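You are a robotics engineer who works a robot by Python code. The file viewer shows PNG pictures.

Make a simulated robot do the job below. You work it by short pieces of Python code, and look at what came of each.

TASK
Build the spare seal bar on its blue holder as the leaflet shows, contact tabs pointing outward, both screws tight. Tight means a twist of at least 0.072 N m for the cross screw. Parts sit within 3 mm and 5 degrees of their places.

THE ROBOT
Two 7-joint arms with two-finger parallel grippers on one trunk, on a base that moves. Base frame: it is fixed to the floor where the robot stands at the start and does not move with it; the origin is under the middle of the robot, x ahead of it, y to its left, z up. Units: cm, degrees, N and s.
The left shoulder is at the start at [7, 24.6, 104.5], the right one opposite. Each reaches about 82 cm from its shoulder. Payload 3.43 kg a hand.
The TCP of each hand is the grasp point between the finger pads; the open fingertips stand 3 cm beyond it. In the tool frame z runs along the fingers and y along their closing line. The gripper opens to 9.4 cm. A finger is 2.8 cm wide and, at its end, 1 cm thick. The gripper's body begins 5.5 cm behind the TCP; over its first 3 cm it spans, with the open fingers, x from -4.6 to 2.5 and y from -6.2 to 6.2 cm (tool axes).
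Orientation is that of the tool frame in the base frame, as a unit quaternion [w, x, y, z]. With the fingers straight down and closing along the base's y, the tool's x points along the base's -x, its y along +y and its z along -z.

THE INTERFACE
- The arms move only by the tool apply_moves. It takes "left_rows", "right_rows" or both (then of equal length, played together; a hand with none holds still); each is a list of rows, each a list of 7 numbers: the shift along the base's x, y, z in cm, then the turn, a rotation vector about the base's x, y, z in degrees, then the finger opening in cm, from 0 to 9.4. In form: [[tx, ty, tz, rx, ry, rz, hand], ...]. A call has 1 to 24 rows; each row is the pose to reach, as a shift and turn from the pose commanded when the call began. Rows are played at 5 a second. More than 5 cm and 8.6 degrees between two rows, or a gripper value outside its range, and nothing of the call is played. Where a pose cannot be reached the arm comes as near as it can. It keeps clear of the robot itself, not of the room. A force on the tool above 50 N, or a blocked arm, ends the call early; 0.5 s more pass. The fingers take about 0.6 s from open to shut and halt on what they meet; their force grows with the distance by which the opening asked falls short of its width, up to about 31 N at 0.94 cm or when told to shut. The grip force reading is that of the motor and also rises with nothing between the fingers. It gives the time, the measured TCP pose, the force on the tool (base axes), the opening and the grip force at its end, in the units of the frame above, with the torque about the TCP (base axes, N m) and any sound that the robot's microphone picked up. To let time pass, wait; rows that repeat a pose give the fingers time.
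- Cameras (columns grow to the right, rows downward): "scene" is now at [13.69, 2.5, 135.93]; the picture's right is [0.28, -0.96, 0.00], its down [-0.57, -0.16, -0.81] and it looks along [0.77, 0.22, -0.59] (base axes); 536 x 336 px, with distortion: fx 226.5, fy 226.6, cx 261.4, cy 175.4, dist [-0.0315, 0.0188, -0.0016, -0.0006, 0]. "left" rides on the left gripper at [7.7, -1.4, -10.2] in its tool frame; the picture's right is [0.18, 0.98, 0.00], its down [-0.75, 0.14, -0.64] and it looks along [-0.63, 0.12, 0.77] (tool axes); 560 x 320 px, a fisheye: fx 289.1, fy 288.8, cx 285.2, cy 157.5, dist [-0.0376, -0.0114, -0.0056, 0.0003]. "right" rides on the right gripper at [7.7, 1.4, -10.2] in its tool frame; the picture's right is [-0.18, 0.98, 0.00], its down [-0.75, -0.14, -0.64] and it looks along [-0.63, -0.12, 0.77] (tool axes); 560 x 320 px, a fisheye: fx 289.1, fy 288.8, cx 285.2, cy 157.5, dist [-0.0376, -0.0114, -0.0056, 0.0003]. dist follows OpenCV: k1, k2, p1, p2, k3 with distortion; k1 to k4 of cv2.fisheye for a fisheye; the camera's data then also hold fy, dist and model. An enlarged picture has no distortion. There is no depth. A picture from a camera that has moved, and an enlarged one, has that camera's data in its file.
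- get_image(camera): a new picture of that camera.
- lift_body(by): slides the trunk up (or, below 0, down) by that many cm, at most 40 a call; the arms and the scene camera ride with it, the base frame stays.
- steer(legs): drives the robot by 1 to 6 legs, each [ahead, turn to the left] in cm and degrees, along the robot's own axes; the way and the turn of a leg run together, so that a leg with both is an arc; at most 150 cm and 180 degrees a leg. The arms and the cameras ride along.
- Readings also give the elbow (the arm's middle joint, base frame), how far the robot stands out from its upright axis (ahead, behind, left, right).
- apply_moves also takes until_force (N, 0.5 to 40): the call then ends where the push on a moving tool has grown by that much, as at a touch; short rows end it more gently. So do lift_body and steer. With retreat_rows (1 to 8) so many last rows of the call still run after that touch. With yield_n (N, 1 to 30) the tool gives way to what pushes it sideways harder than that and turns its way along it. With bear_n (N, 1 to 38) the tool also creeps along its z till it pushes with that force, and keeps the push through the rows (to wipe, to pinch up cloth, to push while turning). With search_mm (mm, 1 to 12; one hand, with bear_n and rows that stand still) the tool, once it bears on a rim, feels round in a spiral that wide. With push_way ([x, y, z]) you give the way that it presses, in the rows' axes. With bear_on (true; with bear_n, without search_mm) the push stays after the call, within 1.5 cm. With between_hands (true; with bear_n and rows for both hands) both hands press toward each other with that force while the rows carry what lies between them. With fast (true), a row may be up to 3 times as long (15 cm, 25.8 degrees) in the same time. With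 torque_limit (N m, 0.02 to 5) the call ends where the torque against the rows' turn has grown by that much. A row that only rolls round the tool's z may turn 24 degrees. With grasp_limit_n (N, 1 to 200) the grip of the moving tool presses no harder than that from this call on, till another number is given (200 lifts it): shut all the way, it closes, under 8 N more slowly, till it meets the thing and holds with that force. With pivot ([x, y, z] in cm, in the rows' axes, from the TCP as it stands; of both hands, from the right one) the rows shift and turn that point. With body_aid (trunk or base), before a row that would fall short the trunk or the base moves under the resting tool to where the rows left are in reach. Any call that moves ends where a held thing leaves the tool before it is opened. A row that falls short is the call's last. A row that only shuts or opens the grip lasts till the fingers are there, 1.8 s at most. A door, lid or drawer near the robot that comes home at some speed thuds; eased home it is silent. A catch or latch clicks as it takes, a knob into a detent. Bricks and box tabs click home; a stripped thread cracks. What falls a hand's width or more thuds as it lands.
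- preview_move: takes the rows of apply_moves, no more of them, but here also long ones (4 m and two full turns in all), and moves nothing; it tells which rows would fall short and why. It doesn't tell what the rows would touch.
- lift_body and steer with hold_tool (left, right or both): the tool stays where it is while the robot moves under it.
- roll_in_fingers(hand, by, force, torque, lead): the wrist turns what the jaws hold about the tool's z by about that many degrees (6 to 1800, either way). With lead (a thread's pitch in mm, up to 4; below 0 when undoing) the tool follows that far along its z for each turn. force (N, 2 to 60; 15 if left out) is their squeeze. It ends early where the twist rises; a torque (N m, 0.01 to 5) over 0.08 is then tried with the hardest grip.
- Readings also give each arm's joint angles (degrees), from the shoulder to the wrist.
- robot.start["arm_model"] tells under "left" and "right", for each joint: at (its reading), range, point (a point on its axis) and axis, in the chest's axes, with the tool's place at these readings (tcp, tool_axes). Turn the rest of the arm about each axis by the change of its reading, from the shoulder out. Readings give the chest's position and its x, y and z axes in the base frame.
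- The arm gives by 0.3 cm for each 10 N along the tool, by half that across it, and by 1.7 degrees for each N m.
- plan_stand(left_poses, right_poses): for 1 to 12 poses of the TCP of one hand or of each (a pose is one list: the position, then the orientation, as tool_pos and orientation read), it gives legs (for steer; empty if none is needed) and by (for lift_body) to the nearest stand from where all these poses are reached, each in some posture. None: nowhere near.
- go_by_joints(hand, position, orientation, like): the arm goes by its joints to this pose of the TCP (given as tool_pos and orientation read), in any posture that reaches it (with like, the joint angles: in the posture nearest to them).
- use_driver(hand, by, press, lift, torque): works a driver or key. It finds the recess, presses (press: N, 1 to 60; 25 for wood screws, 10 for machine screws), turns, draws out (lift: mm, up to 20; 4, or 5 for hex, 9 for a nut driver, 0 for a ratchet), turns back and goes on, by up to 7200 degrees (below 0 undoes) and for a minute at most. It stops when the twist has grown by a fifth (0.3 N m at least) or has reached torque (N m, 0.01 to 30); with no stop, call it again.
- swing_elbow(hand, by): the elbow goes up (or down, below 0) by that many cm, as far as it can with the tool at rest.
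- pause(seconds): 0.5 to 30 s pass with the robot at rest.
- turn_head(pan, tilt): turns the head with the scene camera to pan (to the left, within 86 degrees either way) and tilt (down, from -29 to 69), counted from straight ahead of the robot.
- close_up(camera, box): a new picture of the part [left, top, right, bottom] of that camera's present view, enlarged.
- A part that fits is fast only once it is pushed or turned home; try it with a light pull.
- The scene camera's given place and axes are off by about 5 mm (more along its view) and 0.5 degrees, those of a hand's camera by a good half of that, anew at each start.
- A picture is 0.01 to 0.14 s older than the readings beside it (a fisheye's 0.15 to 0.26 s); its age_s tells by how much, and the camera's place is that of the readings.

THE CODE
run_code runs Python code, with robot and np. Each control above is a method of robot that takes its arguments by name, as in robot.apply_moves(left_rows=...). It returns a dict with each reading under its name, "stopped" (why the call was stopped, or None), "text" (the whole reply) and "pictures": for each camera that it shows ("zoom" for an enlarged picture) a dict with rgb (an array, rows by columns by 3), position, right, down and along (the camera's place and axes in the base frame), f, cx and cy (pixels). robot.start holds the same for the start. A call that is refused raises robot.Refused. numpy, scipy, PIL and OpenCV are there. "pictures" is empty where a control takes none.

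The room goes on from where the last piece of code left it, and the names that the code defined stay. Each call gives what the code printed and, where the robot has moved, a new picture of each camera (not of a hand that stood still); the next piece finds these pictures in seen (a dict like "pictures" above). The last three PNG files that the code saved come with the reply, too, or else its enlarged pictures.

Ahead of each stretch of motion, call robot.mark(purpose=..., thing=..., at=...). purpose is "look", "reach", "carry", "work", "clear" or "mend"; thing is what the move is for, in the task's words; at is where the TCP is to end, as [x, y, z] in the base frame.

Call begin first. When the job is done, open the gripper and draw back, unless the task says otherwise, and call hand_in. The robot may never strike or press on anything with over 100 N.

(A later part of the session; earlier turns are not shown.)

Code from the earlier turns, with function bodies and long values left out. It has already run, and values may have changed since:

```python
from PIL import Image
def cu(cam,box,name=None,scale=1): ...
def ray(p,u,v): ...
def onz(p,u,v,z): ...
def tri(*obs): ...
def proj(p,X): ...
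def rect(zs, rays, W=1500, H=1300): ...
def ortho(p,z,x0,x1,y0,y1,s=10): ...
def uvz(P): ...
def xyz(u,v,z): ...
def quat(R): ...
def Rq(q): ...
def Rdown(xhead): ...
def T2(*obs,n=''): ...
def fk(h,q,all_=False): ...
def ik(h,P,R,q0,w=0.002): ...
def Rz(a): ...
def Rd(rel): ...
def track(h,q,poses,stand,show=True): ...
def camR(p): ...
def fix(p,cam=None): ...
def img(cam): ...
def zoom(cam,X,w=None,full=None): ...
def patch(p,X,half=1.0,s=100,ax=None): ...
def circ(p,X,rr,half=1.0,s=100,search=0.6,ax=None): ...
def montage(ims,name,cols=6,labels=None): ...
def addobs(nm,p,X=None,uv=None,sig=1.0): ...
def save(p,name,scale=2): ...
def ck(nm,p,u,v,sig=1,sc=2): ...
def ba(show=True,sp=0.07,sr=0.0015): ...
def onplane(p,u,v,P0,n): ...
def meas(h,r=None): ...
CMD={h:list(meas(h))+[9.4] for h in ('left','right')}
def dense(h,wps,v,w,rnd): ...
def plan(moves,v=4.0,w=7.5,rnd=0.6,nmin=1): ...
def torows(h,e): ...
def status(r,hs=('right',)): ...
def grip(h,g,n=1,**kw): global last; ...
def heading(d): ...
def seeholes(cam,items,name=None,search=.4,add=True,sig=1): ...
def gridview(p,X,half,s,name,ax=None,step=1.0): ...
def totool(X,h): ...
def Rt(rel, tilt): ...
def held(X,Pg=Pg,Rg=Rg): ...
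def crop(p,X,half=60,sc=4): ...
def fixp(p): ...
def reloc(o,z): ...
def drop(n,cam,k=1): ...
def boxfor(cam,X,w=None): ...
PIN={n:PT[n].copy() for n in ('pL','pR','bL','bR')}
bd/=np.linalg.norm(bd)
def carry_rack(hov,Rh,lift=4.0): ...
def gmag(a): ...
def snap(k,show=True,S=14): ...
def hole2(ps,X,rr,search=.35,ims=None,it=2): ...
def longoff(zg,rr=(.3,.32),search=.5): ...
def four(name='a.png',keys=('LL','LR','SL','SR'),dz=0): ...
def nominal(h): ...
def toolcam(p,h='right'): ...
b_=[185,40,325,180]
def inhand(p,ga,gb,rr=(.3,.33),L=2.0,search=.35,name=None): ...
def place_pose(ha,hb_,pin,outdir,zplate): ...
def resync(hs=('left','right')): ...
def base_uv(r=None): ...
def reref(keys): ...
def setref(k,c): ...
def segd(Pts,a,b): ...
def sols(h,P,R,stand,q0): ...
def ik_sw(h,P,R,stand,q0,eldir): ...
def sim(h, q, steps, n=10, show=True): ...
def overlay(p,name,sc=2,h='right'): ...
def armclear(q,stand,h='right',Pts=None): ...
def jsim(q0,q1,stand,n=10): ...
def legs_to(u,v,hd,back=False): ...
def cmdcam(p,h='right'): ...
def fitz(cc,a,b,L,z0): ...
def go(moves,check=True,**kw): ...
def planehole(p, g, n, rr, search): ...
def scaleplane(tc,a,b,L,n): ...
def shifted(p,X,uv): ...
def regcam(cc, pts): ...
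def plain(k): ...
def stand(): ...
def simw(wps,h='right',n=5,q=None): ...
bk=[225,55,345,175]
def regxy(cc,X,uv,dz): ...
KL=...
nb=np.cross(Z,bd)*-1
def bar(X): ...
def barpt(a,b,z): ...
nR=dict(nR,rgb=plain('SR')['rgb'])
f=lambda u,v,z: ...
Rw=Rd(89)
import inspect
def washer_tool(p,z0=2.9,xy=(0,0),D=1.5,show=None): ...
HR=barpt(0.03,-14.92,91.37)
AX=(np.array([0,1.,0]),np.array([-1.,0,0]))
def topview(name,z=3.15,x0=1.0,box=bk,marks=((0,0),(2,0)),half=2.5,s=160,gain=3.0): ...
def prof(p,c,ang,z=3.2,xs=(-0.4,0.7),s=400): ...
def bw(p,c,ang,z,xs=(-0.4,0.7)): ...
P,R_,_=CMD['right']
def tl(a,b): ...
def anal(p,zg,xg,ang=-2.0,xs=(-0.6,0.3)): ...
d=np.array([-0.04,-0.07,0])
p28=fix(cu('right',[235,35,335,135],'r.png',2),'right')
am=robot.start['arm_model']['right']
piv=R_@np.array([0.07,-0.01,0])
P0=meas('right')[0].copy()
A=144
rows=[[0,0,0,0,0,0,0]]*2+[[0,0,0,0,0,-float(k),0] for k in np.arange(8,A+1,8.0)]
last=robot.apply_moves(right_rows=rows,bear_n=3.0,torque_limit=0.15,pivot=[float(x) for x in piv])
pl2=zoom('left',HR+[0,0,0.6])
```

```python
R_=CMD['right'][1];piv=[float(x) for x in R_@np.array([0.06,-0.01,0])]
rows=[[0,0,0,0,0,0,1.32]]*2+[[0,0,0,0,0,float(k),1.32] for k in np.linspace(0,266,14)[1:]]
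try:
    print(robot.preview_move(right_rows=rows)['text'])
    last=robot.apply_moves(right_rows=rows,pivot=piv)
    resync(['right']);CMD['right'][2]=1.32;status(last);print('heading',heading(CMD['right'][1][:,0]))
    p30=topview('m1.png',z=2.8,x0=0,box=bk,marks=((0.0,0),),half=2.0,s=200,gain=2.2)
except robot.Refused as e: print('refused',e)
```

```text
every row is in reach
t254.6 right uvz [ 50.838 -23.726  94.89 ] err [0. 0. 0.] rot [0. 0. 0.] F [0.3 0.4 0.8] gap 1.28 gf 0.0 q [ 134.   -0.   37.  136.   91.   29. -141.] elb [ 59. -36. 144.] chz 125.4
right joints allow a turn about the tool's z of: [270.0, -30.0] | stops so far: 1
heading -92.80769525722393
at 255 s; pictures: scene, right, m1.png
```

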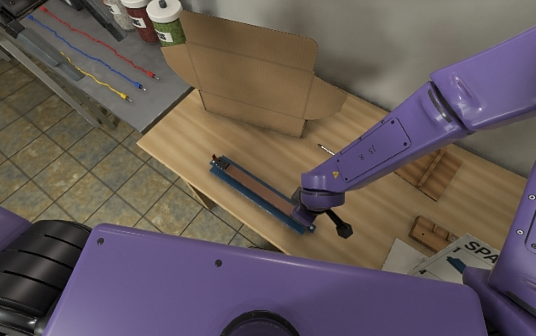

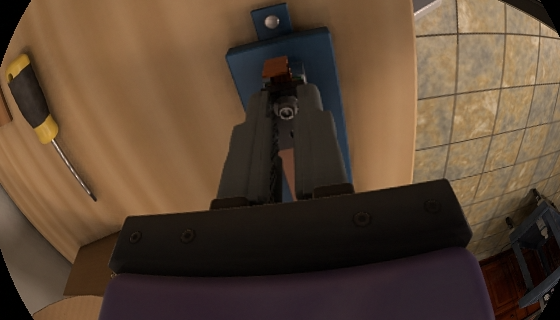

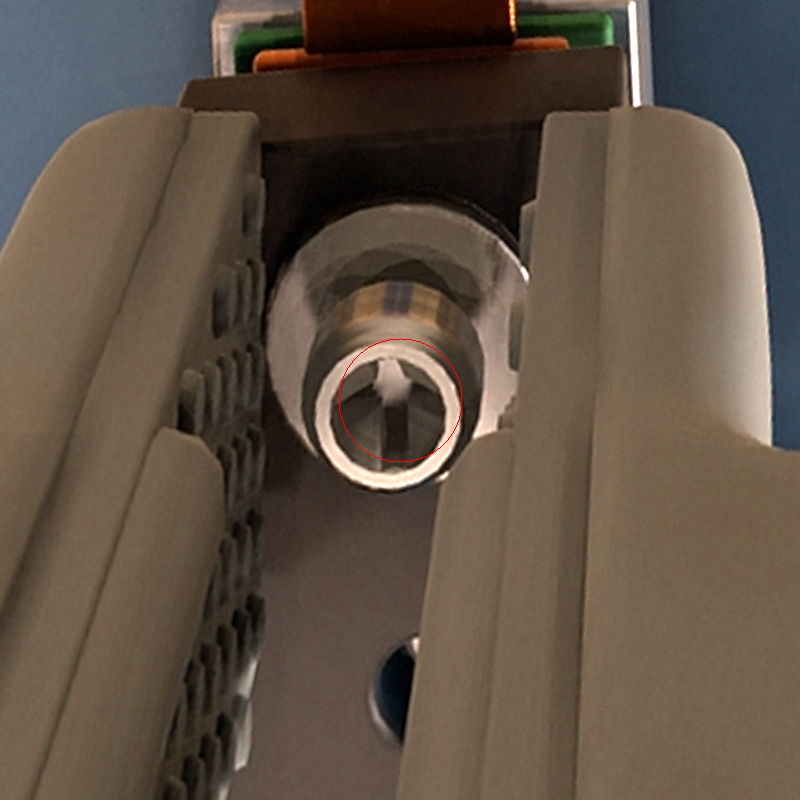

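```python
P0=meas('right')[0].copy()
rows=[[0,0,0,0,0,0,0]]*5+[[0,0,0,0,0,-float(k),0] for k in np.arange(15,256,15.0)]
last=robot.apply_moves(right_rows=rows,bear_n=3.0,torque_limit=0.15)
print(last['stopped']);resync(['right']);CMD['right'][2]=0;status(last);print('torque',last['right_torque'],'dz',CMD['right'][0][2]-P0[2],'heading',heading(CMD['right'][1][:,0]))
p31=fix(cu('right',[215,35,355,175],'r.png',2),'right')
```

```text
None
t260.1 right uvz [ 50.787 -23.893  94.88 ] err [0. 0. 0.] rot [0. 0. 0.] F [-0.5 -3.5  0.3] gap 0.8 gf 19.8 q [121.  15.  44. 136.  73.  51. 109.] elb [ 65. -42. 138.] chz 125.4
right joints allow a turn about the tool's z of: [160.0, -280.0] | stops so far: 1
torque [-0.1, -0.08, 0.03] dz -0.010000000000005116 heading 12.273932576311571
at 260 s; pictures: scene, right, r.png
```

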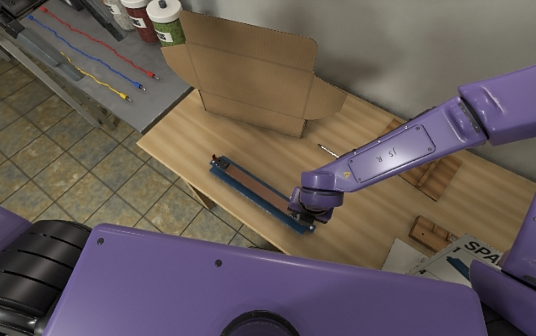

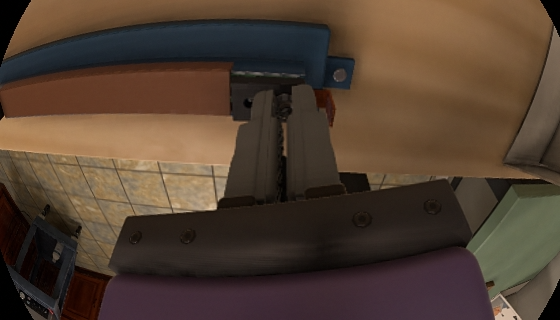

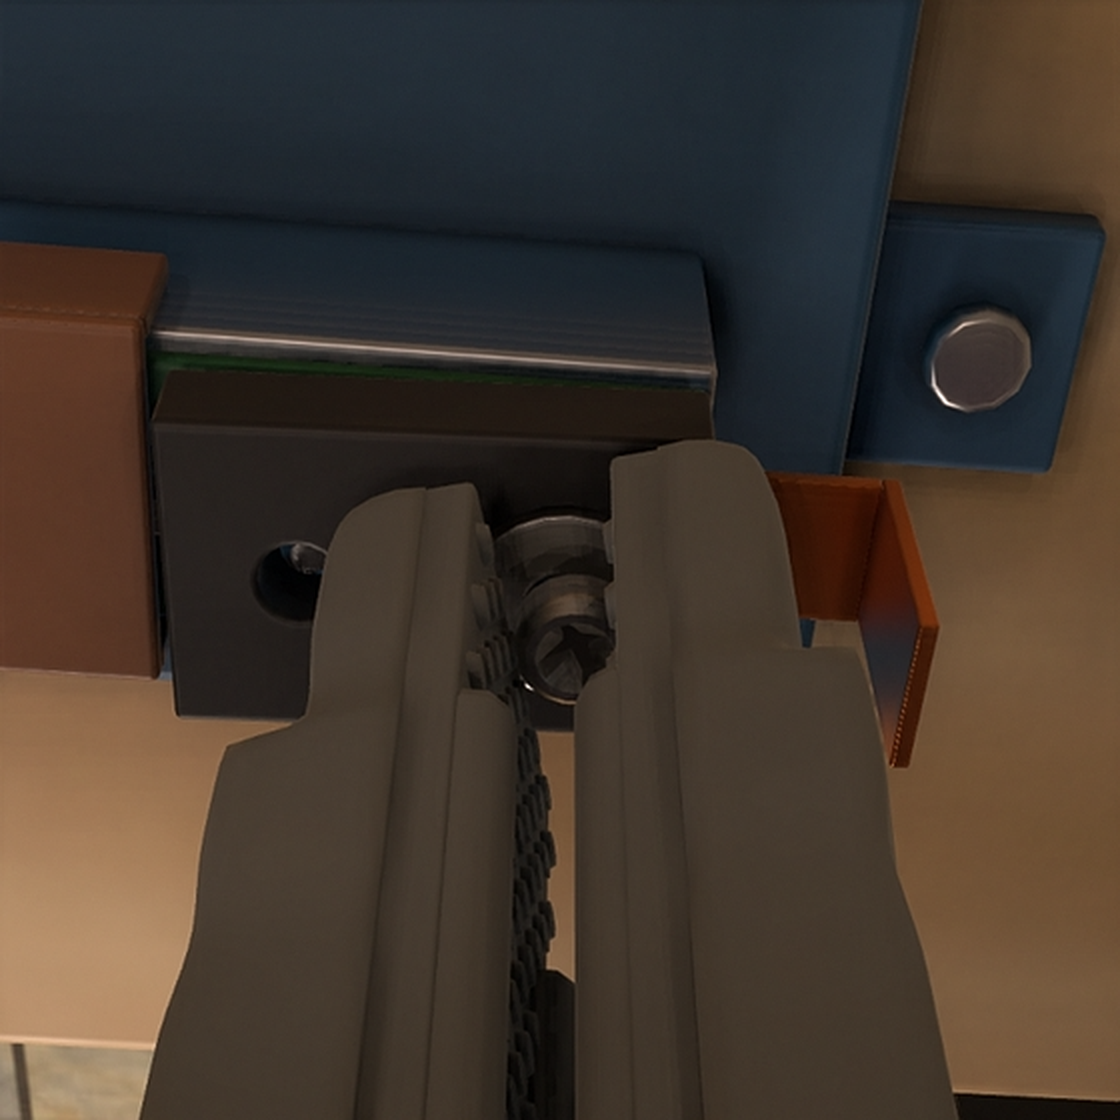

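```python
P0=CMD['right'][0].copy();R0=CMD['right'][1].copy()
CMDs=[x.copy() if hasattr(x,'copy') else x for x in CMD['right']]
W2=xyz(70.15,-62.6,0)
wps=[(P0,R0,1.6,0.2),(P0+[0,0,2.5],R0,1.6,1.3),(xyz(60,-30,100),Rd(60),2.0),(xyz(70,-44,100.5),Rw,2.3),(W2+xyz(0.5,2.5,97.5),Rw,2.3),(W2+[0,0,93.5],Rw,2.3,1.5)]
q=simw(wps+[(W2+[0,0,91],Rw,2.3)])
```

```text
[ 51. -24.  95.] [121.  15.  44. 137.  73.  51. 110.] err 0.00 clear [15.6 14.1 17.9 20.3] elbow [ 65. -42. 138.]
[ 51. -24.  97.] [125.  18.  46. 139.  78.  54. 106.] err 0.00 clear [15.6 14.2 18.1 20.4] elbow [ 65. -43. 140.]
[ 60. -30. 100.] [139.  36.  29. 139.  86.  53.  29.] err 0.00 clear [15.6 14.7 14.4 13.8] elbow [ 63. -54. 142.]
[ 70. -44. 100.] [165.  51.  -9. 132.  91.  55. -40.] err 0.00 clear [15.6 15.5 10.   7.2] elbow [ 56. -65. 142.]
[ 71. -60.  98.] [170.  41. -43. 125. 121.  32. -78.] err 0.00 clear [15.6 16.4  9.2  6.8] elbow [ 54. -64. 145.]
[ 70. -63.  94.] [165.  46. -45. 121. 119.  26. -77.] err 0.00 clear [15.6 16.4  7.5  6.9] elbow [ 56. -65. 143.]
[ 70. -63.  91.] [159.  49. -42. 119. 117.  23. -73.] err 0.00 clear [15.6 15.9  6.9  6.9] elbow [ 57. -65. 141.]
at 260 s; pictures: none, as the robot has not moved
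```

```python
robot.mark(purpose='clear',thing='first cross screw',at=[float(x) for x in P0+[0,0,2.5]])
r=grip('right',1.6,n=1)
robot.mark(purpose='reach',thing='second washer',at=[float(x) for x in W2+[0,0,91]])
r=go({'right':wps[1:]},rnd=0.45)
p32=topview('m1.png',z=5.5,x0=0.5,box=bk,marks=((0.5,0),),half=2.6,s=160,gain=2.5)
t=toolcam(p32);print(circ(t,np.array([0.5,0,5.5]),(0.70,0.80),half=1.4,search=0.55,ax=AX)[:2])
nRn=dict(nR,rgb=plain('SR')['rgb'])
gridview(nRn,PIN['bR']+[0,0,1.45],3.2,150,'g.png',ax=(-bd,-nb),step=1.0);
```

```text
t260.8 right uvz [ 50.801 -23.799  94.83 ] err [ 0.014  0.093 -0.05 ] rot [0.334 0.389 0.102] F [ 0.4 -0.2 -0.1] gap 1.59 gf 0.1 q [121.  16.  44. 136.  73.  51. 109.] elb [ 65. -42. 138.] chz 125.4
right joints allow a turn about the tool's z of: [160.0, -280.0] | stops so far: 1
t265.7 right uvz [ 70.055 -62.402  93.41 ] err [-0.095  0.198 -0.09 ] rot [-0.036  0.361 -0.167] F [-0.3 -0.2  0.8] gap 2.33 gf 0.1 q [160.  44. -42. 120. 128.  24. -82.] elb [ 56. -63. 143.] chz 125.41
right joints allow a turn about the tool's z of: [280.0, -100.0] | stops so far: 1
(array([0.455, 0.015, 5.5  ]), np.float64(0.75))
at 266 s; pictures: scene, right, m1.png, g.png
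```

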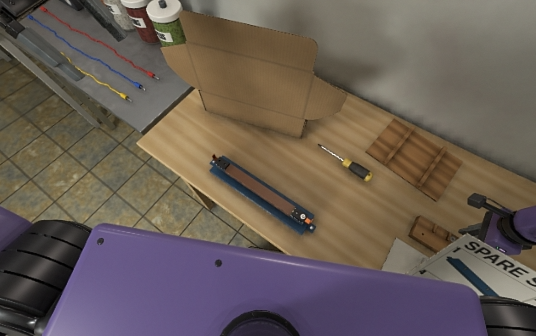

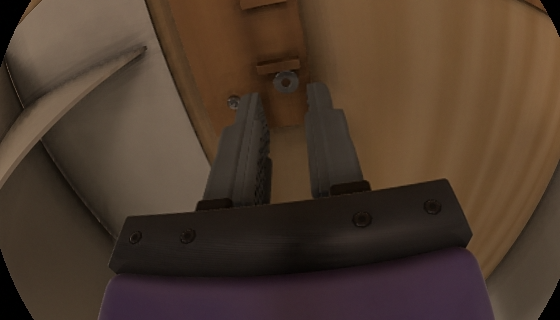

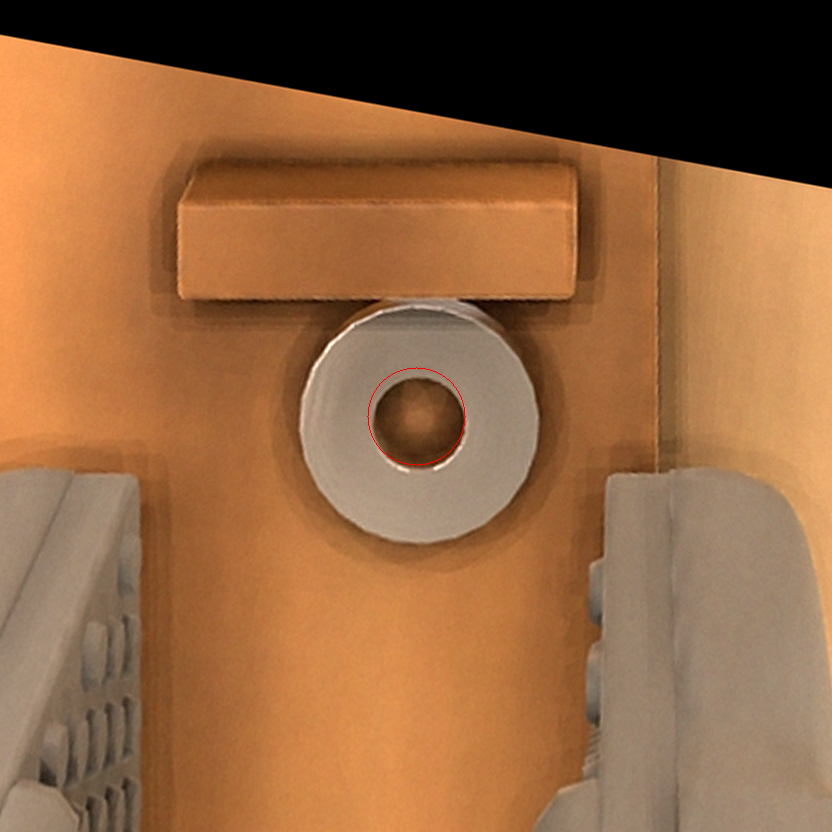

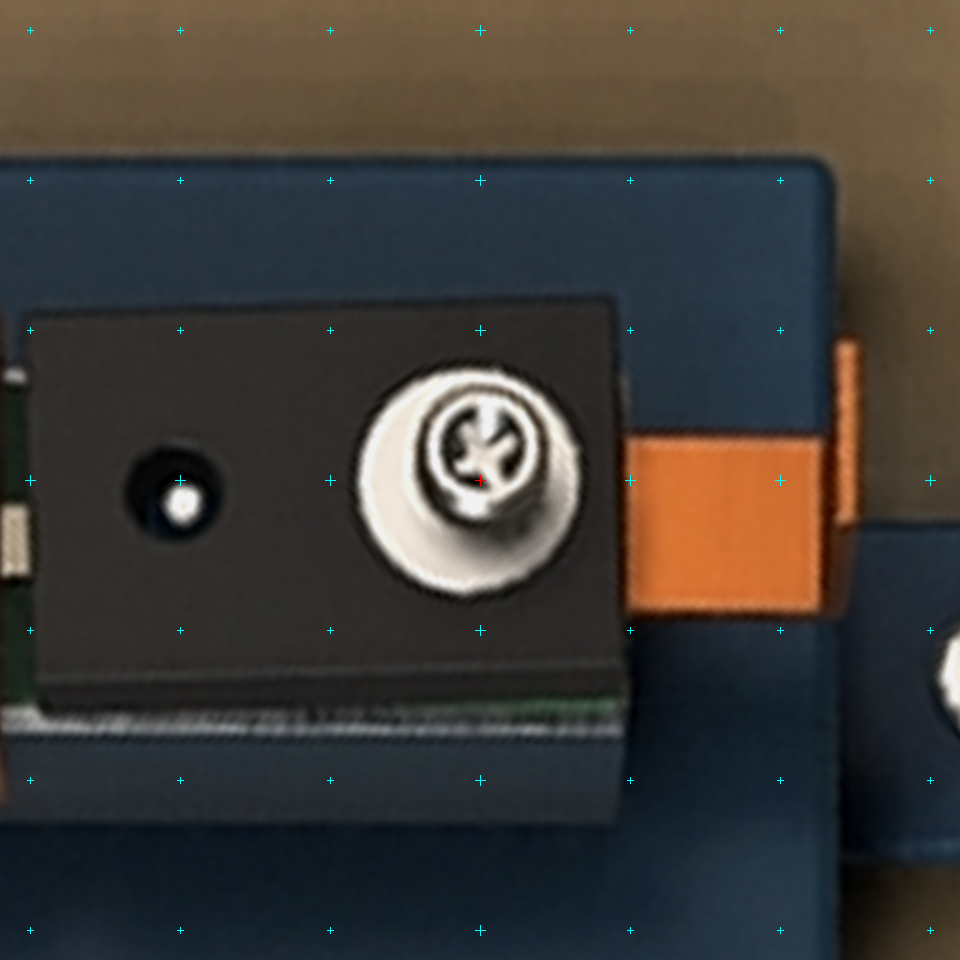

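```python
R_=CMD['right'][1]
P1=CMD['right'][0]+R_@np.array([-0.15,0.02,0]);P1[2]=91.25
r=go({'right':[(P1+[0,0,1.0],Rw,2.3,1.2),(P1,Rw,2.3,0.45)]},rnd=0.3,until_force=4)
p33=topview('m1.png',z=3.25,x0=0.5,box=bk,marks=((0.6,0),),half=2.6,s=160,gain=2.5)
t=toolcam(p33);print(circ(t,np.array([0.6,0,3.25]),(0.70,0.80),half=1.4,search=0.4,ax=AX)[:2])
```

```text
t267.3 right uvz [ 70.223 -62.651  91.15 ] err [ 0.056  0.099 -0.1  ] rot [-0.036  0.361 -0.167] F [ 0.3  0.1 -0.3] gap 2.33 gf 0.0 q [155.  46. -40. 118. 126.  21. -79.] elb [ 58. -64. 141.] chz 125.41
right joints allow a turn about the tool's z of: [280.0, -100.0] | stops so far: 1
(array([ 0.605, -0.025,  3.25 ]), np.float64(0.75))
at 267 s; pictures: scene, right, m1.png
```

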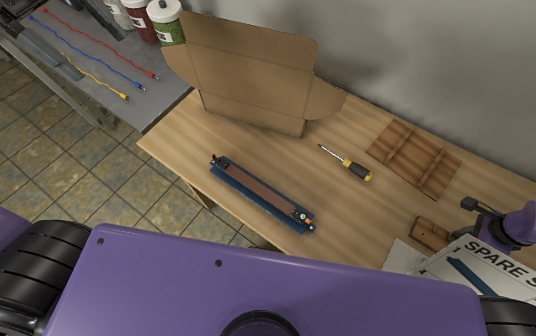

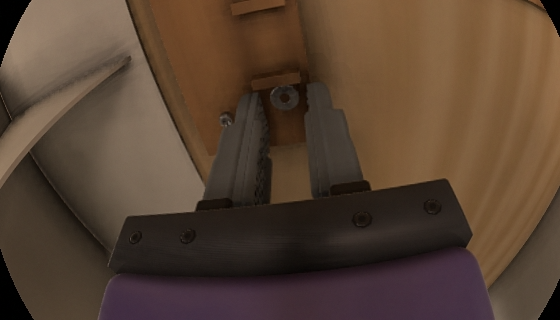

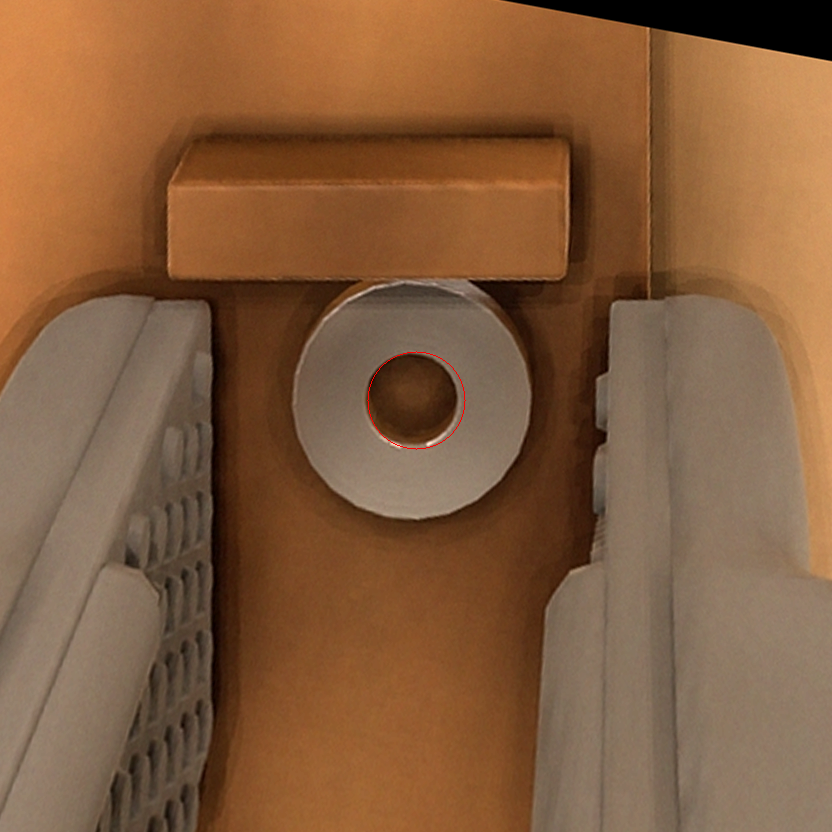

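```python
last=robot.apply_moves(right_rows=[[0,0,0,0,0,0,2.3]]*5+[[0,0,0,0,0,0,0]]*5,bear_n=2.0,grasp_limit_n=9)
CMD['right'][2]=0;status(last);Pm=meas('right')[0];CMD['right'][0][2]=Pm[2]+0.08
p34=topview('m1.png',z=2.9,x0=0.5,box=bk,marks=((0.6,0),),half=2.6,s=160,gain=2.5)
t=toolcam(p34);print(circ(t,np.array([0.6,0,2.9]),(0.25,0.31),half=1.4,search=0.4,ax=AX)[:2])
HL=barpt(0,14.92,91.37);print('HL',uvz(HL),{k:(np.round(uvz(v),2) if np.ndim(v)==1 and len(v)==3 else v) for k,v in KL.items()})
P0=CMD['right'][0].copy()
hovL=xyz(51.29+0.15,5.95-0.6,95.9)
wps=[(P0+[0,0,3],Rw,0,1.2),(P0+xyz(0.5,2,6.5),Rw,0),(xyz(70,-44,100.5),Rw,0),(xyz(60,-25,100),Rw,0),(xyz(53,-5,99.5),Rw,0),(hovL+xyz(0.1,-0.8,1.5),Rw,0),(hovL,Rw,0,1.2)]
simw(wps+[(hovL+xyz(0,0.6,-1.4),Rw,0)])
go({'right':wps+[(hovL+xyz(0,0.6,-1.4),Rw,0)]},preview=True)
```

```text
t270.6 right uvz [ 70.183 -62.59   91.04 ] err [ 0.015  0.16  -0.21 ] rot [ 0.058  0.152 -0.167] F [-0.1 -0.9  2.9] gap 1.38 gf 7.5 q [155.  46. -40. 118. 126.  21. -78.] elb [ 58. -64. 141.] chz 125.42
right joints allow a turn about the tool's z of: [280.0, -100.0] | stops so far: 1
(array([ 0.365, -0.005,  2.9  ]), np.float64(0.28))
HL [51.31   5.931 91.37 ] {'ni': array([50.05,  3.04, 91.37]), 'fi': array([52.48,  3.01, 91.37]), 'no': array([50.1 ,  6.94, 91.37]), 'fo': array([52.54,  6.96, 91.37]), 'a': array([51.27,  4.01, 91.37]), 'b': array([51.29,  6.  , 91.37])}
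[ 70. -63.  94.] [163.  43. -45. 121. 127.  25. -83.] err 0.00 clear [15.6 16.   7.2  6.9] elbow [ 56. -64. 144.]
[ 71. -61.  98.] [168.  38. -43. 124. 129.  30. -83.] err 0.00 clear [15.6 16.5  8.   7. ] elbow [ 54. -62. 146.]
[ 70. -44. 100.] [158.  22. -13. 132. 136.  28. -58.] err 0.00 clear [15.6 16.6  9.4  6.7] elbow [ 56. -52. 149.]
[ 60. -25. 100.] [151.  -4.  22. 132. 153.  24. -28.] err 0.00 clear [15.6 16.6 10.9  7.8] elbow [ 53. -38. 149.]
[ 53.  -5. 100.] [138. -23.  42.  99. 146.  44. -12.] err 0.00 clear [15.6 16.6 24.5 22.7] elbow [ 51. -28. 143.]
[52.  5. 97.] [109. -23.  55.  71. 105.  70.  -4.] err 0.00 clear [15.6 15.6 26.4 40.9] elbow [ 57. -25. 132.]
[51.  5. 96.] [102. -23.  58.  67.  97.  73.  -4.] err 0.00 clear [15.6 15.  25.  48.7] elbow [ 57. -24. 129.]
[51.  6. 94.] [ 97. -23.  60.  64.  90.  76.  -4.] err 0.00 clear [15.6 14.5 23.8 49.4] elbow [ 57. -24. 127.]
25 rows: right hand would fall short: row 22 (row 22: the arm would meet the robot's body; short by 1.6 cm and 0.0 degrees; another posture of the arm reaches the last pose; with body_aid the robot looks for a place from which the rows are in reach)
at 271 s; pictures: scene, right, m1.png
```

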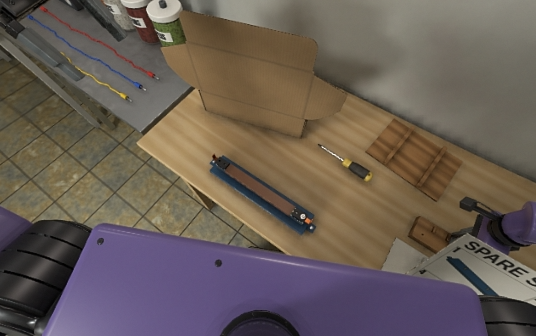

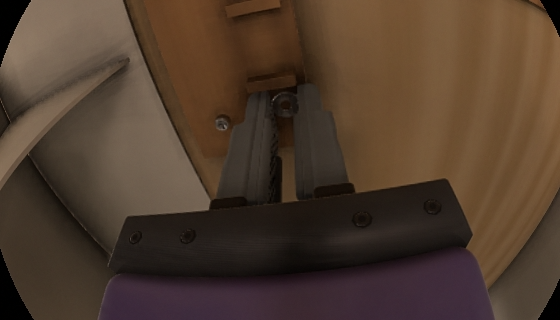

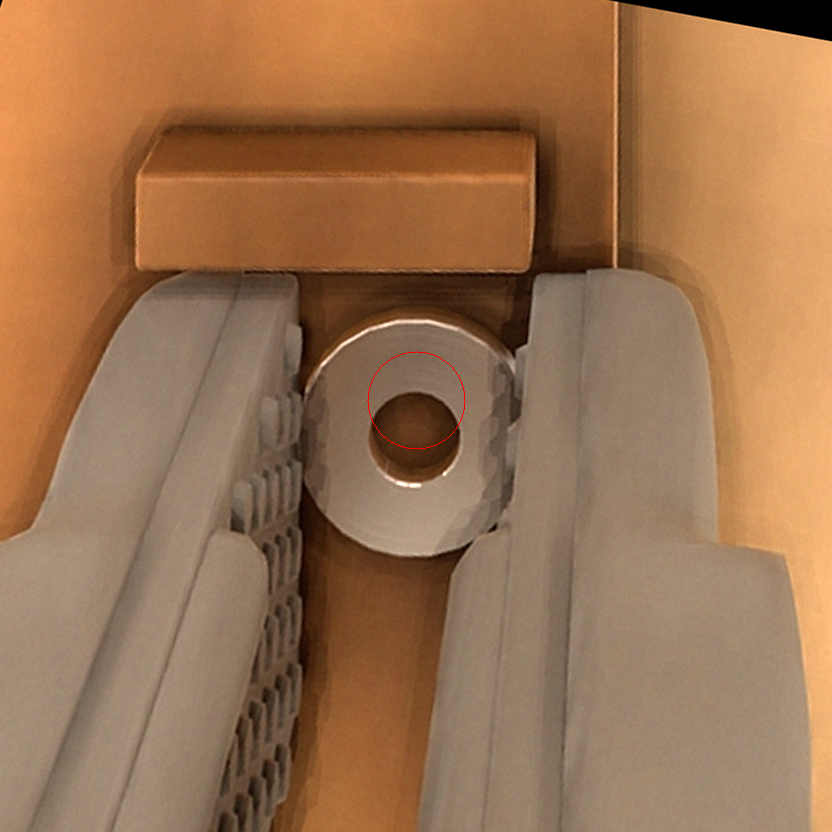

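```python
s0=np.array(stand());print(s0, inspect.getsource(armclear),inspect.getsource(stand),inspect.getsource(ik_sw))
q0=np.array(last['right_joint angles'])
S2=xyz(66.7,-62.66,0)
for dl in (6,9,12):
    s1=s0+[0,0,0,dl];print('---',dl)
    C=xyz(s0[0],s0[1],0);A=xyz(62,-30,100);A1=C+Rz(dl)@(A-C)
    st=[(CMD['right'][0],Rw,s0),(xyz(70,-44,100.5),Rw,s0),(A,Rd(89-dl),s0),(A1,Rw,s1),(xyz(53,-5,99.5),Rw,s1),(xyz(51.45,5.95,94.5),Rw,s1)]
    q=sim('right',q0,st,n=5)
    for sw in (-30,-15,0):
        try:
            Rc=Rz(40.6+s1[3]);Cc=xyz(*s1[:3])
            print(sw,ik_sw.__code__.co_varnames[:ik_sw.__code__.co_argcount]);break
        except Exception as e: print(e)
```

```text
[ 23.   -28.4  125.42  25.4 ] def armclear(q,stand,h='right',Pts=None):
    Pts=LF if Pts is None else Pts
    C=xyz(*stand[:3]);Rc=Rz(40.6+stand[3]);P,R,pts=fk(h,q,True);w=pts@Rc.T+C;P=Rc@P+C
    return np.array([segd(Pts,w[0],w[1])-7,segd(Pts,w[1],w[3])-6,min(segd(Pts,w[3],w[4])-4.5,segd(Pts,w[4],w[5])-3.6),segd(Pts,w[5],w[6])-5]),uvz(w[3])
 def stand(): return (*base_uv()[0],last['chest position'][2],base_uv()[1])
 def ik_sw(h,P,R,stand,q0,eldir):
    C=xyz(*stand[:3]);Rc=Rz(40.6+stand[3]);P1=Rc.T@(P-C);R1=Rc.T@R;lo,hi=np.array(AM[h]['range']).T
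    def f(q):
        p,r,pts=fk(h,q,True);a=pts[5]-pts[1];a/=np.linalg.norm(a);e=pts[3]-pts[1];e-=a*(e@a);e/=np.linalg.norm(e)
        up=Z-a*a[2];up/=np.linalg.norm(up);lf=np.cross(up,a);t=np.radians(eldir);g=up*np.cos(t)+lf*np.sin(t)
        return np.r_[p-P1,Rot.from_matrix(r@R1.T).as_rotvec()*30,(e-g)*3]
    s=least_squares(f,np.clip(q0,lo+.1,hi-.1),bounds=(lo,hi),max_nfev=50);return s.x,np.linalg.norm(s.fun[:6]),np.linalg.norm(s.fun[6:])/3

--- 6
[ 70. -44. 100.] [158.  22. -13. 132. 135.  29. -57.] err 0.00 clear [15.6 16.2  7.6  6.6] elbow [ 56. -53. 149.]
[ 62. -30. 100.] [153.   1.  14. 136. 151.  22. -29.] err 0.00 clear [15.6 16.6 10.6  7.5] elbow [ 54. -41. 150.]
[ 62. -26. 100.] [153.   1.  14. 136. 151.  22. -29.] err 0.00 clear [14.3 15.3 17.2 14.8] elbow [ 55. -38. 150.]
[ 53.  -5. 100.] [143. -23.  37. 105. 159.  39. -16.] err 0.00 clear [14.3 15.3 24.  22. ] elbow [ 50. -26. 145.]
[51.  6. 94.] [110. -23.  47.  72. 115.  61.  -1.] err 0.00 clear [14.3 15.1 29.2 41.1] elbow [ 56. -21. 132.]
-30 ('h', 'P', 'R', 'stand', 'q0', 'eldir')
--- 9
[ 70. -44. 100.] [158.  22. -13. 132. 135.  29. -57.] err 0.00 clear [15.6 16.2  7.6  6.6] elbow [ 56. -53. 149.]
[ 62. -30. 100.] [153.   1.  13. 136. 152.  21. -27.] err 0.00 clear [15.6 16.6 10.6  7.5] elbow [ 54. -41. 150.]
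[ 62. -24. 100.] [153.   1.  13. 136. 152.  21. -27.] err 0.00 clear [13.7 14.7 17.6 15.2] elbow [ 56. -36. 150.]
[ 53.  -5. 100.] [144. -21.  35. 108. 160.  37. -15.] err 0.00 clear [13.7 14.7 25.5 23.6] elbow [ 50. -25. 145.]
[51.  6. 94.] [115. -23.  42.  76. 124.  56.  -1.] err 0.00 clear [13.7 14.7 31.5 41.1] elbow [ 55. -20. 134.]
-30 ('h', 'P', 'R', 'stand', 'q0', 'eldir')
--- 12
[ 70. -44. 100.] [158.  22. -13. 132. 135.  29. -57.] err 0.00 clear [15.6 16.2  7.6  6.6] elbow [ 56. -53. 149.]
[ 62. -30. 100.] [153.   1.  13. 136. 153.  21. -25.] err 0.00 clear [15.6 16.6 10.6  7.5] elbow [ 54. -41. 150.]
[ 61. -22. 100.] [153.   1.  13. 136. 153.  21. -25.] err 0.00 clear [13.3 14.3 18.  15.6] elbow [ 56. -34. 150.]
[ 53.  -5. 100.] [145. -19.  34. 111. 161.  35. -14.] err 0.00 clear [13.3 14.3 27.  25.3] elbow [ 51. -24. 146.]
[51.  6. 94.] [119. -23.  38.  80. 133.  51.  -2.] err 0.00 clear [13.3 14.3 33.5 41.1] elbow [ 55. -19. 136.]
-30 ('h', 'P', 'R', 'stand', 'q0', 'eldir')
at 271 s; pictures: none, as the robot has not moved
```

```python
for dl in (0,7,10,13):
    s1=s0+[0,0,0,dl];print('---',dl)
    for P in (xyz(60,-29,100),xyz(70,-44,100.5),S2+xyz(1,2,97.5),S2+[0,0,91]):
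        o=[]
        for sw in (-40,-30,-20,-10):
            q,e,e2=ik_sw('right',P,Rw,s1,q0,sw);cl,el=armclear(q,s1)
            o.append('sw%d j1=%d j2=%d e%.1f/%.2f cl%.1f'%(sw,q[0],q[1],e,e2,cl.min()))
        print(uvz(P).round(),' | '.join(o))
```

```text
--- 0
[ 60. -29. 100.] sw-40 j1=141 j2=29 e0.0/0.00 cl14.8 | sw-30 j1=145 j2=20 e0.0/0.00 cl14.8 | sw-20 j1=149 j2=11 e0.0/0.00 cl14.8 | sw-10 j1=152 j2=1 e0.0/0.00 cl14.8
[ 70. -44. 100.] sw-40 j1=163 j2=45 e0.0/0.00 cl7.5 | sw-30 j1=161 j2=36 e0.0/0.00 cl7.5 | sw-20 j1=159 j2=26 e0.0/0.00 cl7.5 | sw-10 j1=156 j2=17 e0.0/0.00 cl7.5
[ 68. -61.  98.] sw-40 j1=169 j2=36 e0.2/0.40 cl4.6 | sw-30 j1=169 j2=36 e0.1/0.23 cl4.5 | sw-20 j1=169 j2=36 e0.0/0.06 cl4.5 | sw-10 j1=164 j2=32 e0.0/0.00 cl4.4
[ 67. -63.  91.] sw-40 j1=169 j2=52 e0.1/0.28 cl3.8 | sw-30 j1=169 j2=52 e0.1/0.11 cl3.7 | sw-20 j1=166 j2=50 e0.0/0.00 cl3.9 | sw-10 j1=156 j2=43 e0.0/0.00 cl3.9
--- 7
[ 60. -29. 100.] sw-40 j1=147 j2=34 e0.1/0.00 cl14.1 | sw-30 j1=150 j2=25 e0.1/0.00 cl14.1 | sw-20 j1=153 j2=15 e0.1/0.00 cl14.1 | sw-10 j1=155 j2=5 e0.1/0.00 cl14.1
[ 70. -44. 100.] sw-40 j1=169 j2=35 e0.2/0.23 cl7.6 | sw-30 j1=169 j2=34 e0.1/0.07 cl7.5 | sw-20 j1=167 j2=29 e0.0/0.00 cl7.5 | sw-10 j1=162 j2=20 e0.0/0.00 cl7.5
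[ 68. -61.  98.] sw-40 j1=169 j2=32 e0.2/0.57 cl4.6 | sw-30 j1=169 j2=32 e0.1/0.40 cl4.5 | sw-20 j1=169 j2=32 e0.1/0.23 cl4.5 | sw-10 j1=169 j2=32 e0.0/0.06 cl4.4
[ 67. -63.  91.] sw-40 j1=169 j2=47 e0.2/0.50 cl4.0 | sw-30 j1=169 j2=47 e0.1/0.33 cl4.0 | sw-20 j1=169 j2=47 e0.1/0.16 cl3.9 | sw-10 j1=168 j2=47 e0.0/0.00 cl3.9
--- 10
[ 60. -29. 100.] sw-40 j1=149 j2=36 e1.2/0.00 cl13.6 | sw-30 j1=151 j2=26 e1.2/0.00 cl13.6 | sw-20 j1=153 j2=16 e1.2/0.00 cl13.6 | sw-10 j1=155 j2=7 e1.2/0.00 cl13.6
[ 70. -44. 100.] sw-40 j1=169 j2=29 e0.3/0.36 cl7.6 | sw-30 j1=169 j2=29 e0.1/0.19 cl7.6 | sw-20 j1=169 j2=28 e0.0/0.03 cl7.5 | sw-10 j1=165 j2=21 e0.0/0.00 cl7.5
[ 68. -61.  98.] sw-40 j1=169 j2=31 e0.2/0.63 cl4.6 | sw-30 j1=169 j2=31 e0.1/0.46 cl4.5 | sw-20 j1=169 j2=31 e0.1/0.29 cl4.5 | sw-10 j1=169 j2=31 e0.0/0.12 cl4.5
[ 67. -63.  91.] sw-40 j1=169 j2=46 e0.2/0.58 cl4.0 | sw-30 j1=169 j2=46 e0.1/0.41 cl4.0 | sw-20 j1=169 j2=46 e0.1/0.24 cl3.9 | sw-10 j1=169 j2=46 e0.0/0.07 cl3.9
--- 13
[ 60. -29. 100.] sw-40 j1=151 j2=38 e2.3/0.00 cl13.2 | sw-30 j1=152 j2=28 e2.3/0.00 cl13.2 | sw-20 j1=154 j2=18 e2.3/0.00 cl13.2 | sw-10 j1=155 j2=8 e2.3/0.00 cl13.2
[ 70. -44. 100.] sw-40 j1=169 j2=25 e0.3/0.45 cl7.6 | sw-30 j1=169 j2=25 e0.2/0.28 cl7.6 | sw-20 j1=169 j2=25 e0.1/0.12 cl7.5 | sw-10 j1=167 j2=22 e0.0/0.00 cl7.5
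[ 68. -61.  98.] sw-40 j1=169 j2=32 e1.0/0.66 cl5.0 | sw-30 j1=169 j2=32 e1.0/0.50 cl5.0 | sw-20 j1=169 j2=32 e1.0/0.32 cl5.0 | sw-10 j1=169 j2=32 e1.0/0.15 cl4.9
[ 67. -63.  91.] sw-40 j1=169 j2=46 e0.2/0.65 cl4.0 | sw-30 j1=169 j2=46 e0.1/0.48 cl4.0 | sw-20 j1=169 j2=46 e0.1/0.32 cl3.9 | sw-10 j1=169 j2=46 e0.0/0.14 cl3.9
at 271 s; pictures: none, as the robot has not moved
```

```python
robot.mark(purpose='carry',thing='second washer',at=[float(x) for x in xyz(51.4,5.6,94.6)])
P0=CMD['right'][0].copy()
wps=[(P0+[0,0,3],Rw,0,1.2),(P0+xyz(0.5,2,6.5),Rw,0),(xyz(70,-44,100.5),Rw,0),(xyz(62,-28,100.5),Rd(84),0)]
r=go({'right':wps},rnd=0.45)
last=robot.steer(legs=[[0,7]]);resync();status(last,['right','left']);print(stand())
p35=topview('m1.png',z=2.9,x0=0.5,box=bk,marks=((0.365,0),),half=2.0,s=160,gain=2.0)
```

```text
t274.0 right uvz [ 61.857 -27.849 100.16 ] err [-0.143  0.151 -0.34 ] rot [-0.212  0.532 -0.138] F [-0.5 -0.2  0.6] gap 1.38 gf 6.3 q [150.   6.  18. 132. 137.  28. -19.] elb [ 56. -42. 149.] chz 125.26
right joints allow a turn about the tool's z of: [210.0, -170.0] | stops so far: 1
t275.4 right uvz [ 61.531 -22.867 100.11 ] err [0. 0. 0.] rot [0. 0. 0.] F [0.1 1.2 0.1] gap 1.38 gf 7.0 q [150.   6.  18. 132. 137.  28. -19.] elb [ 57. -38. 149.] chz 125.25
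t275.4 left uvz [ 37.83   21.641 129.5  ] err [0. 0. 0.] rot [0. 0. 0.] F [ 0.1 -0.1  0.3] gap 9.38 gf 0.1 q [ 155.   76.   50.  100.    8. -133.  -25.] elb [  5.  22. 133.] chz 125.25
stops so far: 1
(np.float64(22.7), np.float64(-28.5), 125.25, 32.4)
at 275 s; pictures: scene, right, left, m1.png
```

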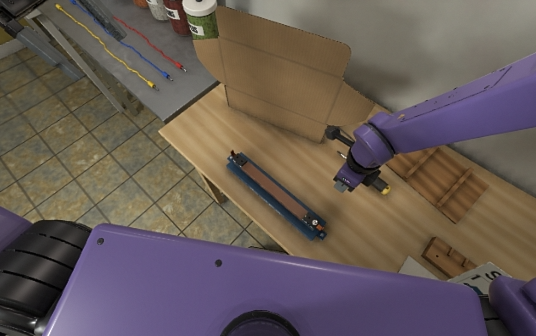

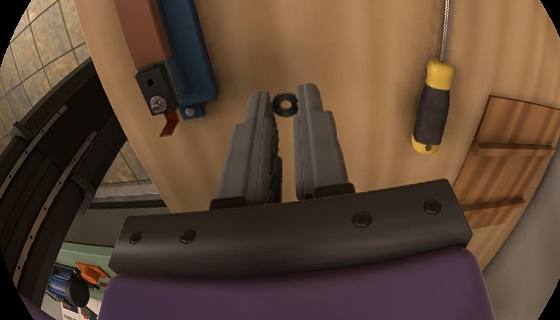

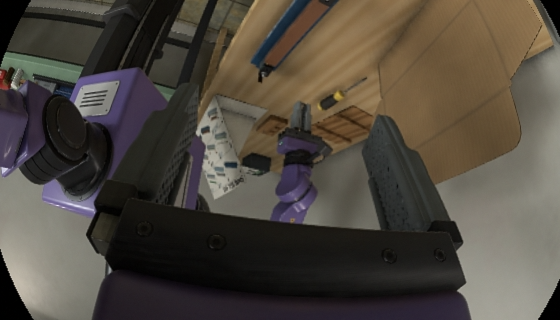

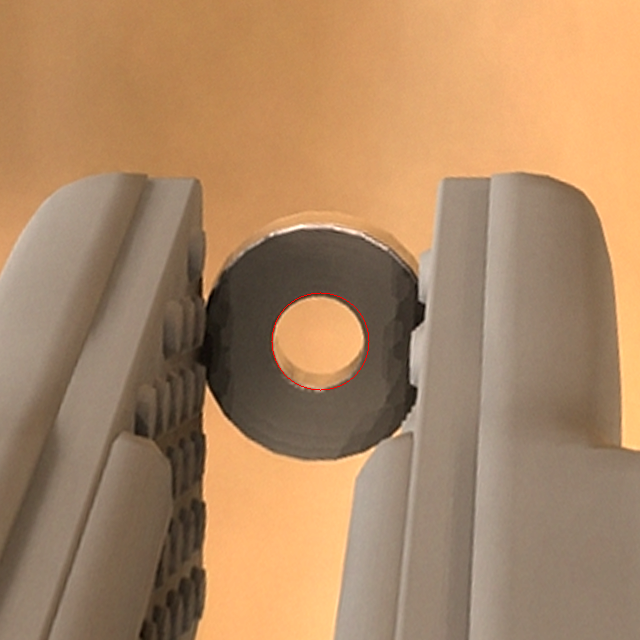

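```python
hovL=xyz(51.42,5.55,96.2)
wps=[(xyz(54,-5,99.8),Rw,0),(hovL+xyz(0.2,-0.9,1.6),Rw,0),(hovL,Rw,0,1.2)]
go({'right':wps+[(hovL+xyz(0,0.5,-1.7),Rw,0)]},preview=True)
r=go({'right':wps},rnd=0.45)
p36=topview('m1.png',z=4.8,x0=0.0,box=b_,marks=((0.365,0),),half=3.0,s=150,gain=2.5)
pS=zoom('scene',HL+[0,0,1]);Image.fromarray(crop(pS,HL+[0,0,1],100,4)[0]).save('s.png')
```

```text
12 rows: every row is in reach
t278.0 right uvz [51.447  5.597 96.27 ] err [0.027 0.047 0.07 ] rot [-0.115 -0.303  0.089] F [-0.5 -0.5  0.3] gap 1.38 gf 7.4 q [111. -18.  50.  76. 110.  64.   0.] elb [ 57. -22. 133.] chz 125.32
right joints allow a turn about the tool's z of: [60.0, -170.0] | stops so far: 1
at 278 s; pictures: scene, right, m1.png, s.png
```

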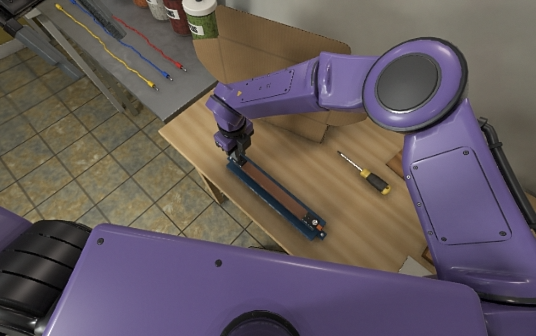

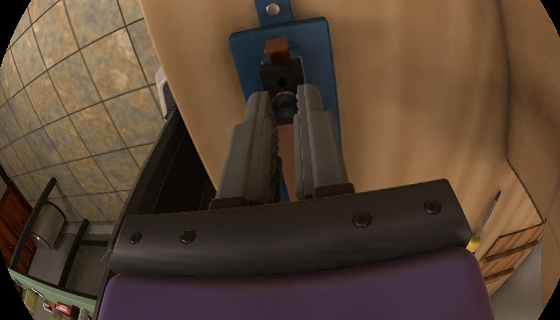

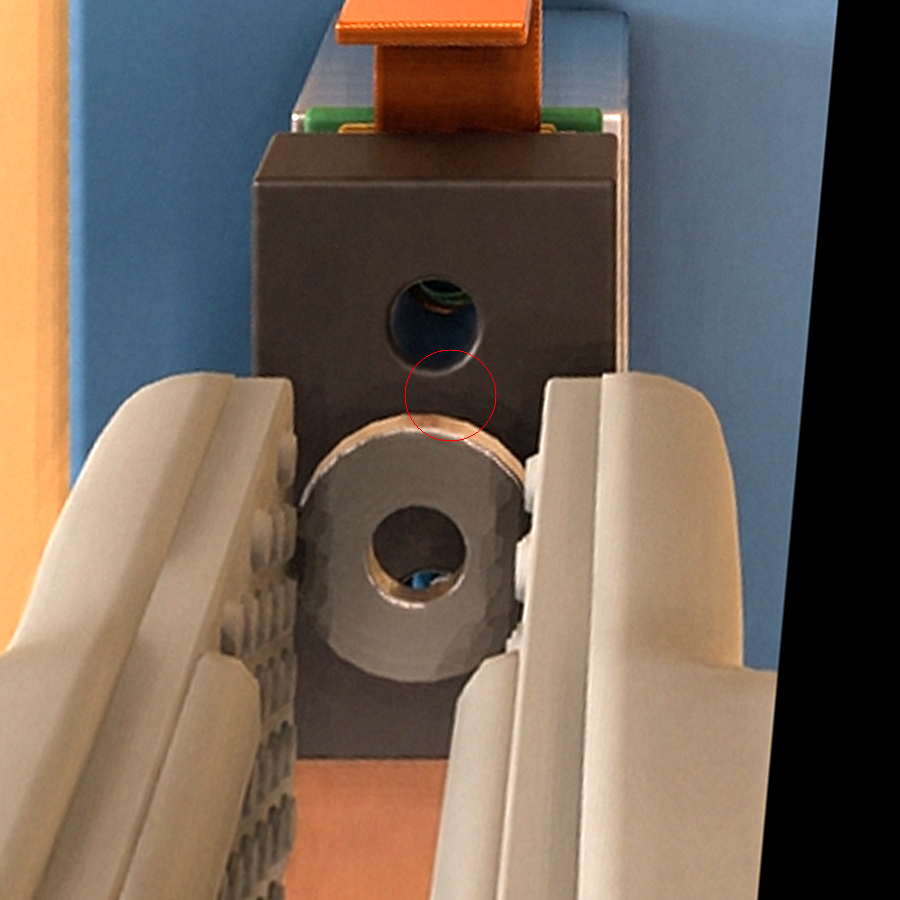

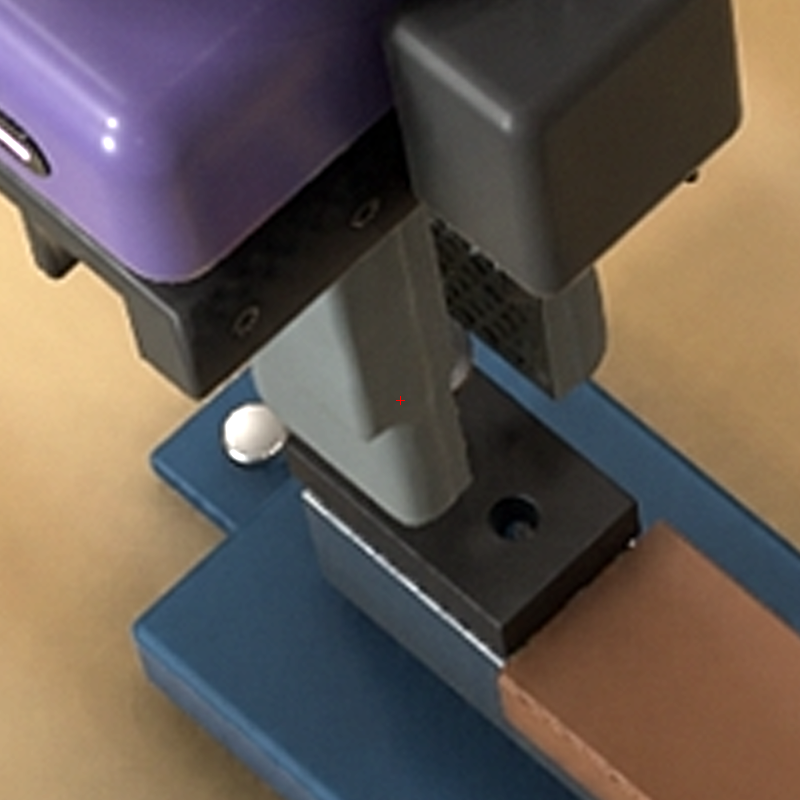

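```python
t=toolcam(p36)
b=bw(p36,(0.83,-0.10,4.8),0,5.1,(0.0,0.8));print(b)
z=b['zplane']
Ho,ro,v2=circ(t,onz(t,*proj(t,np.array([0.83,-0.1,4.8])),z),(0.31,0.36),half=0.8,search=0.15,ax=AX);print(Ho,ro)
def tv(px,py,zt,z=4.8,x0=0,s=150,c=450):
    X=np.array([x0-(py-c)/s,(px-c)/s,z]);o=t['position'];return (o+(X-o)*(zt-o[2])/(z-o[2])).round(3)
print('block',tv(252,182,z),tv(615,180,z))
print('tab',tv(376,125,z+0.81),tv(541,125,z+0.81),'top',tv(337,40,z-1.13),tv(528,42,z-1.13))
print('rib',tv(338,128,z+0.93),tv(557,128,z+0.93))
print('strip',tv(305,122,z+1.02),tv(602,122,z+1.02))
print('bar',tv(292,125,z+1.27),tv(628,125,z+1.27))
pz=fix(cu('right',[258,55,308,105],'r.png',2),'right')
```

```text
{'zplane': np.float64(5.051), 'mid': np.float64(0.01), 'w': np.float64(2.48)}
[ 0.72  -0.15   5.051] 0.31
block [ 1.688 -1.365  5.051] [1.701 1.095 5.051]
tab [ 1.775 -0.626  5.861] [1.775 0.552 5.861] top [ 3.024 -0.628  3.921] [3.012 0.57  3.921]
rib [ 1.709 -0.914  5.981] [1.709 0.661 5.981]
strip [ 1.72  -1.166  6.071] [1.72  0.982 6.071]
bar [ 1.606 -1.3    6.321] [1.606 1.167 6.321]
at 278 s; pictures: r.png
```

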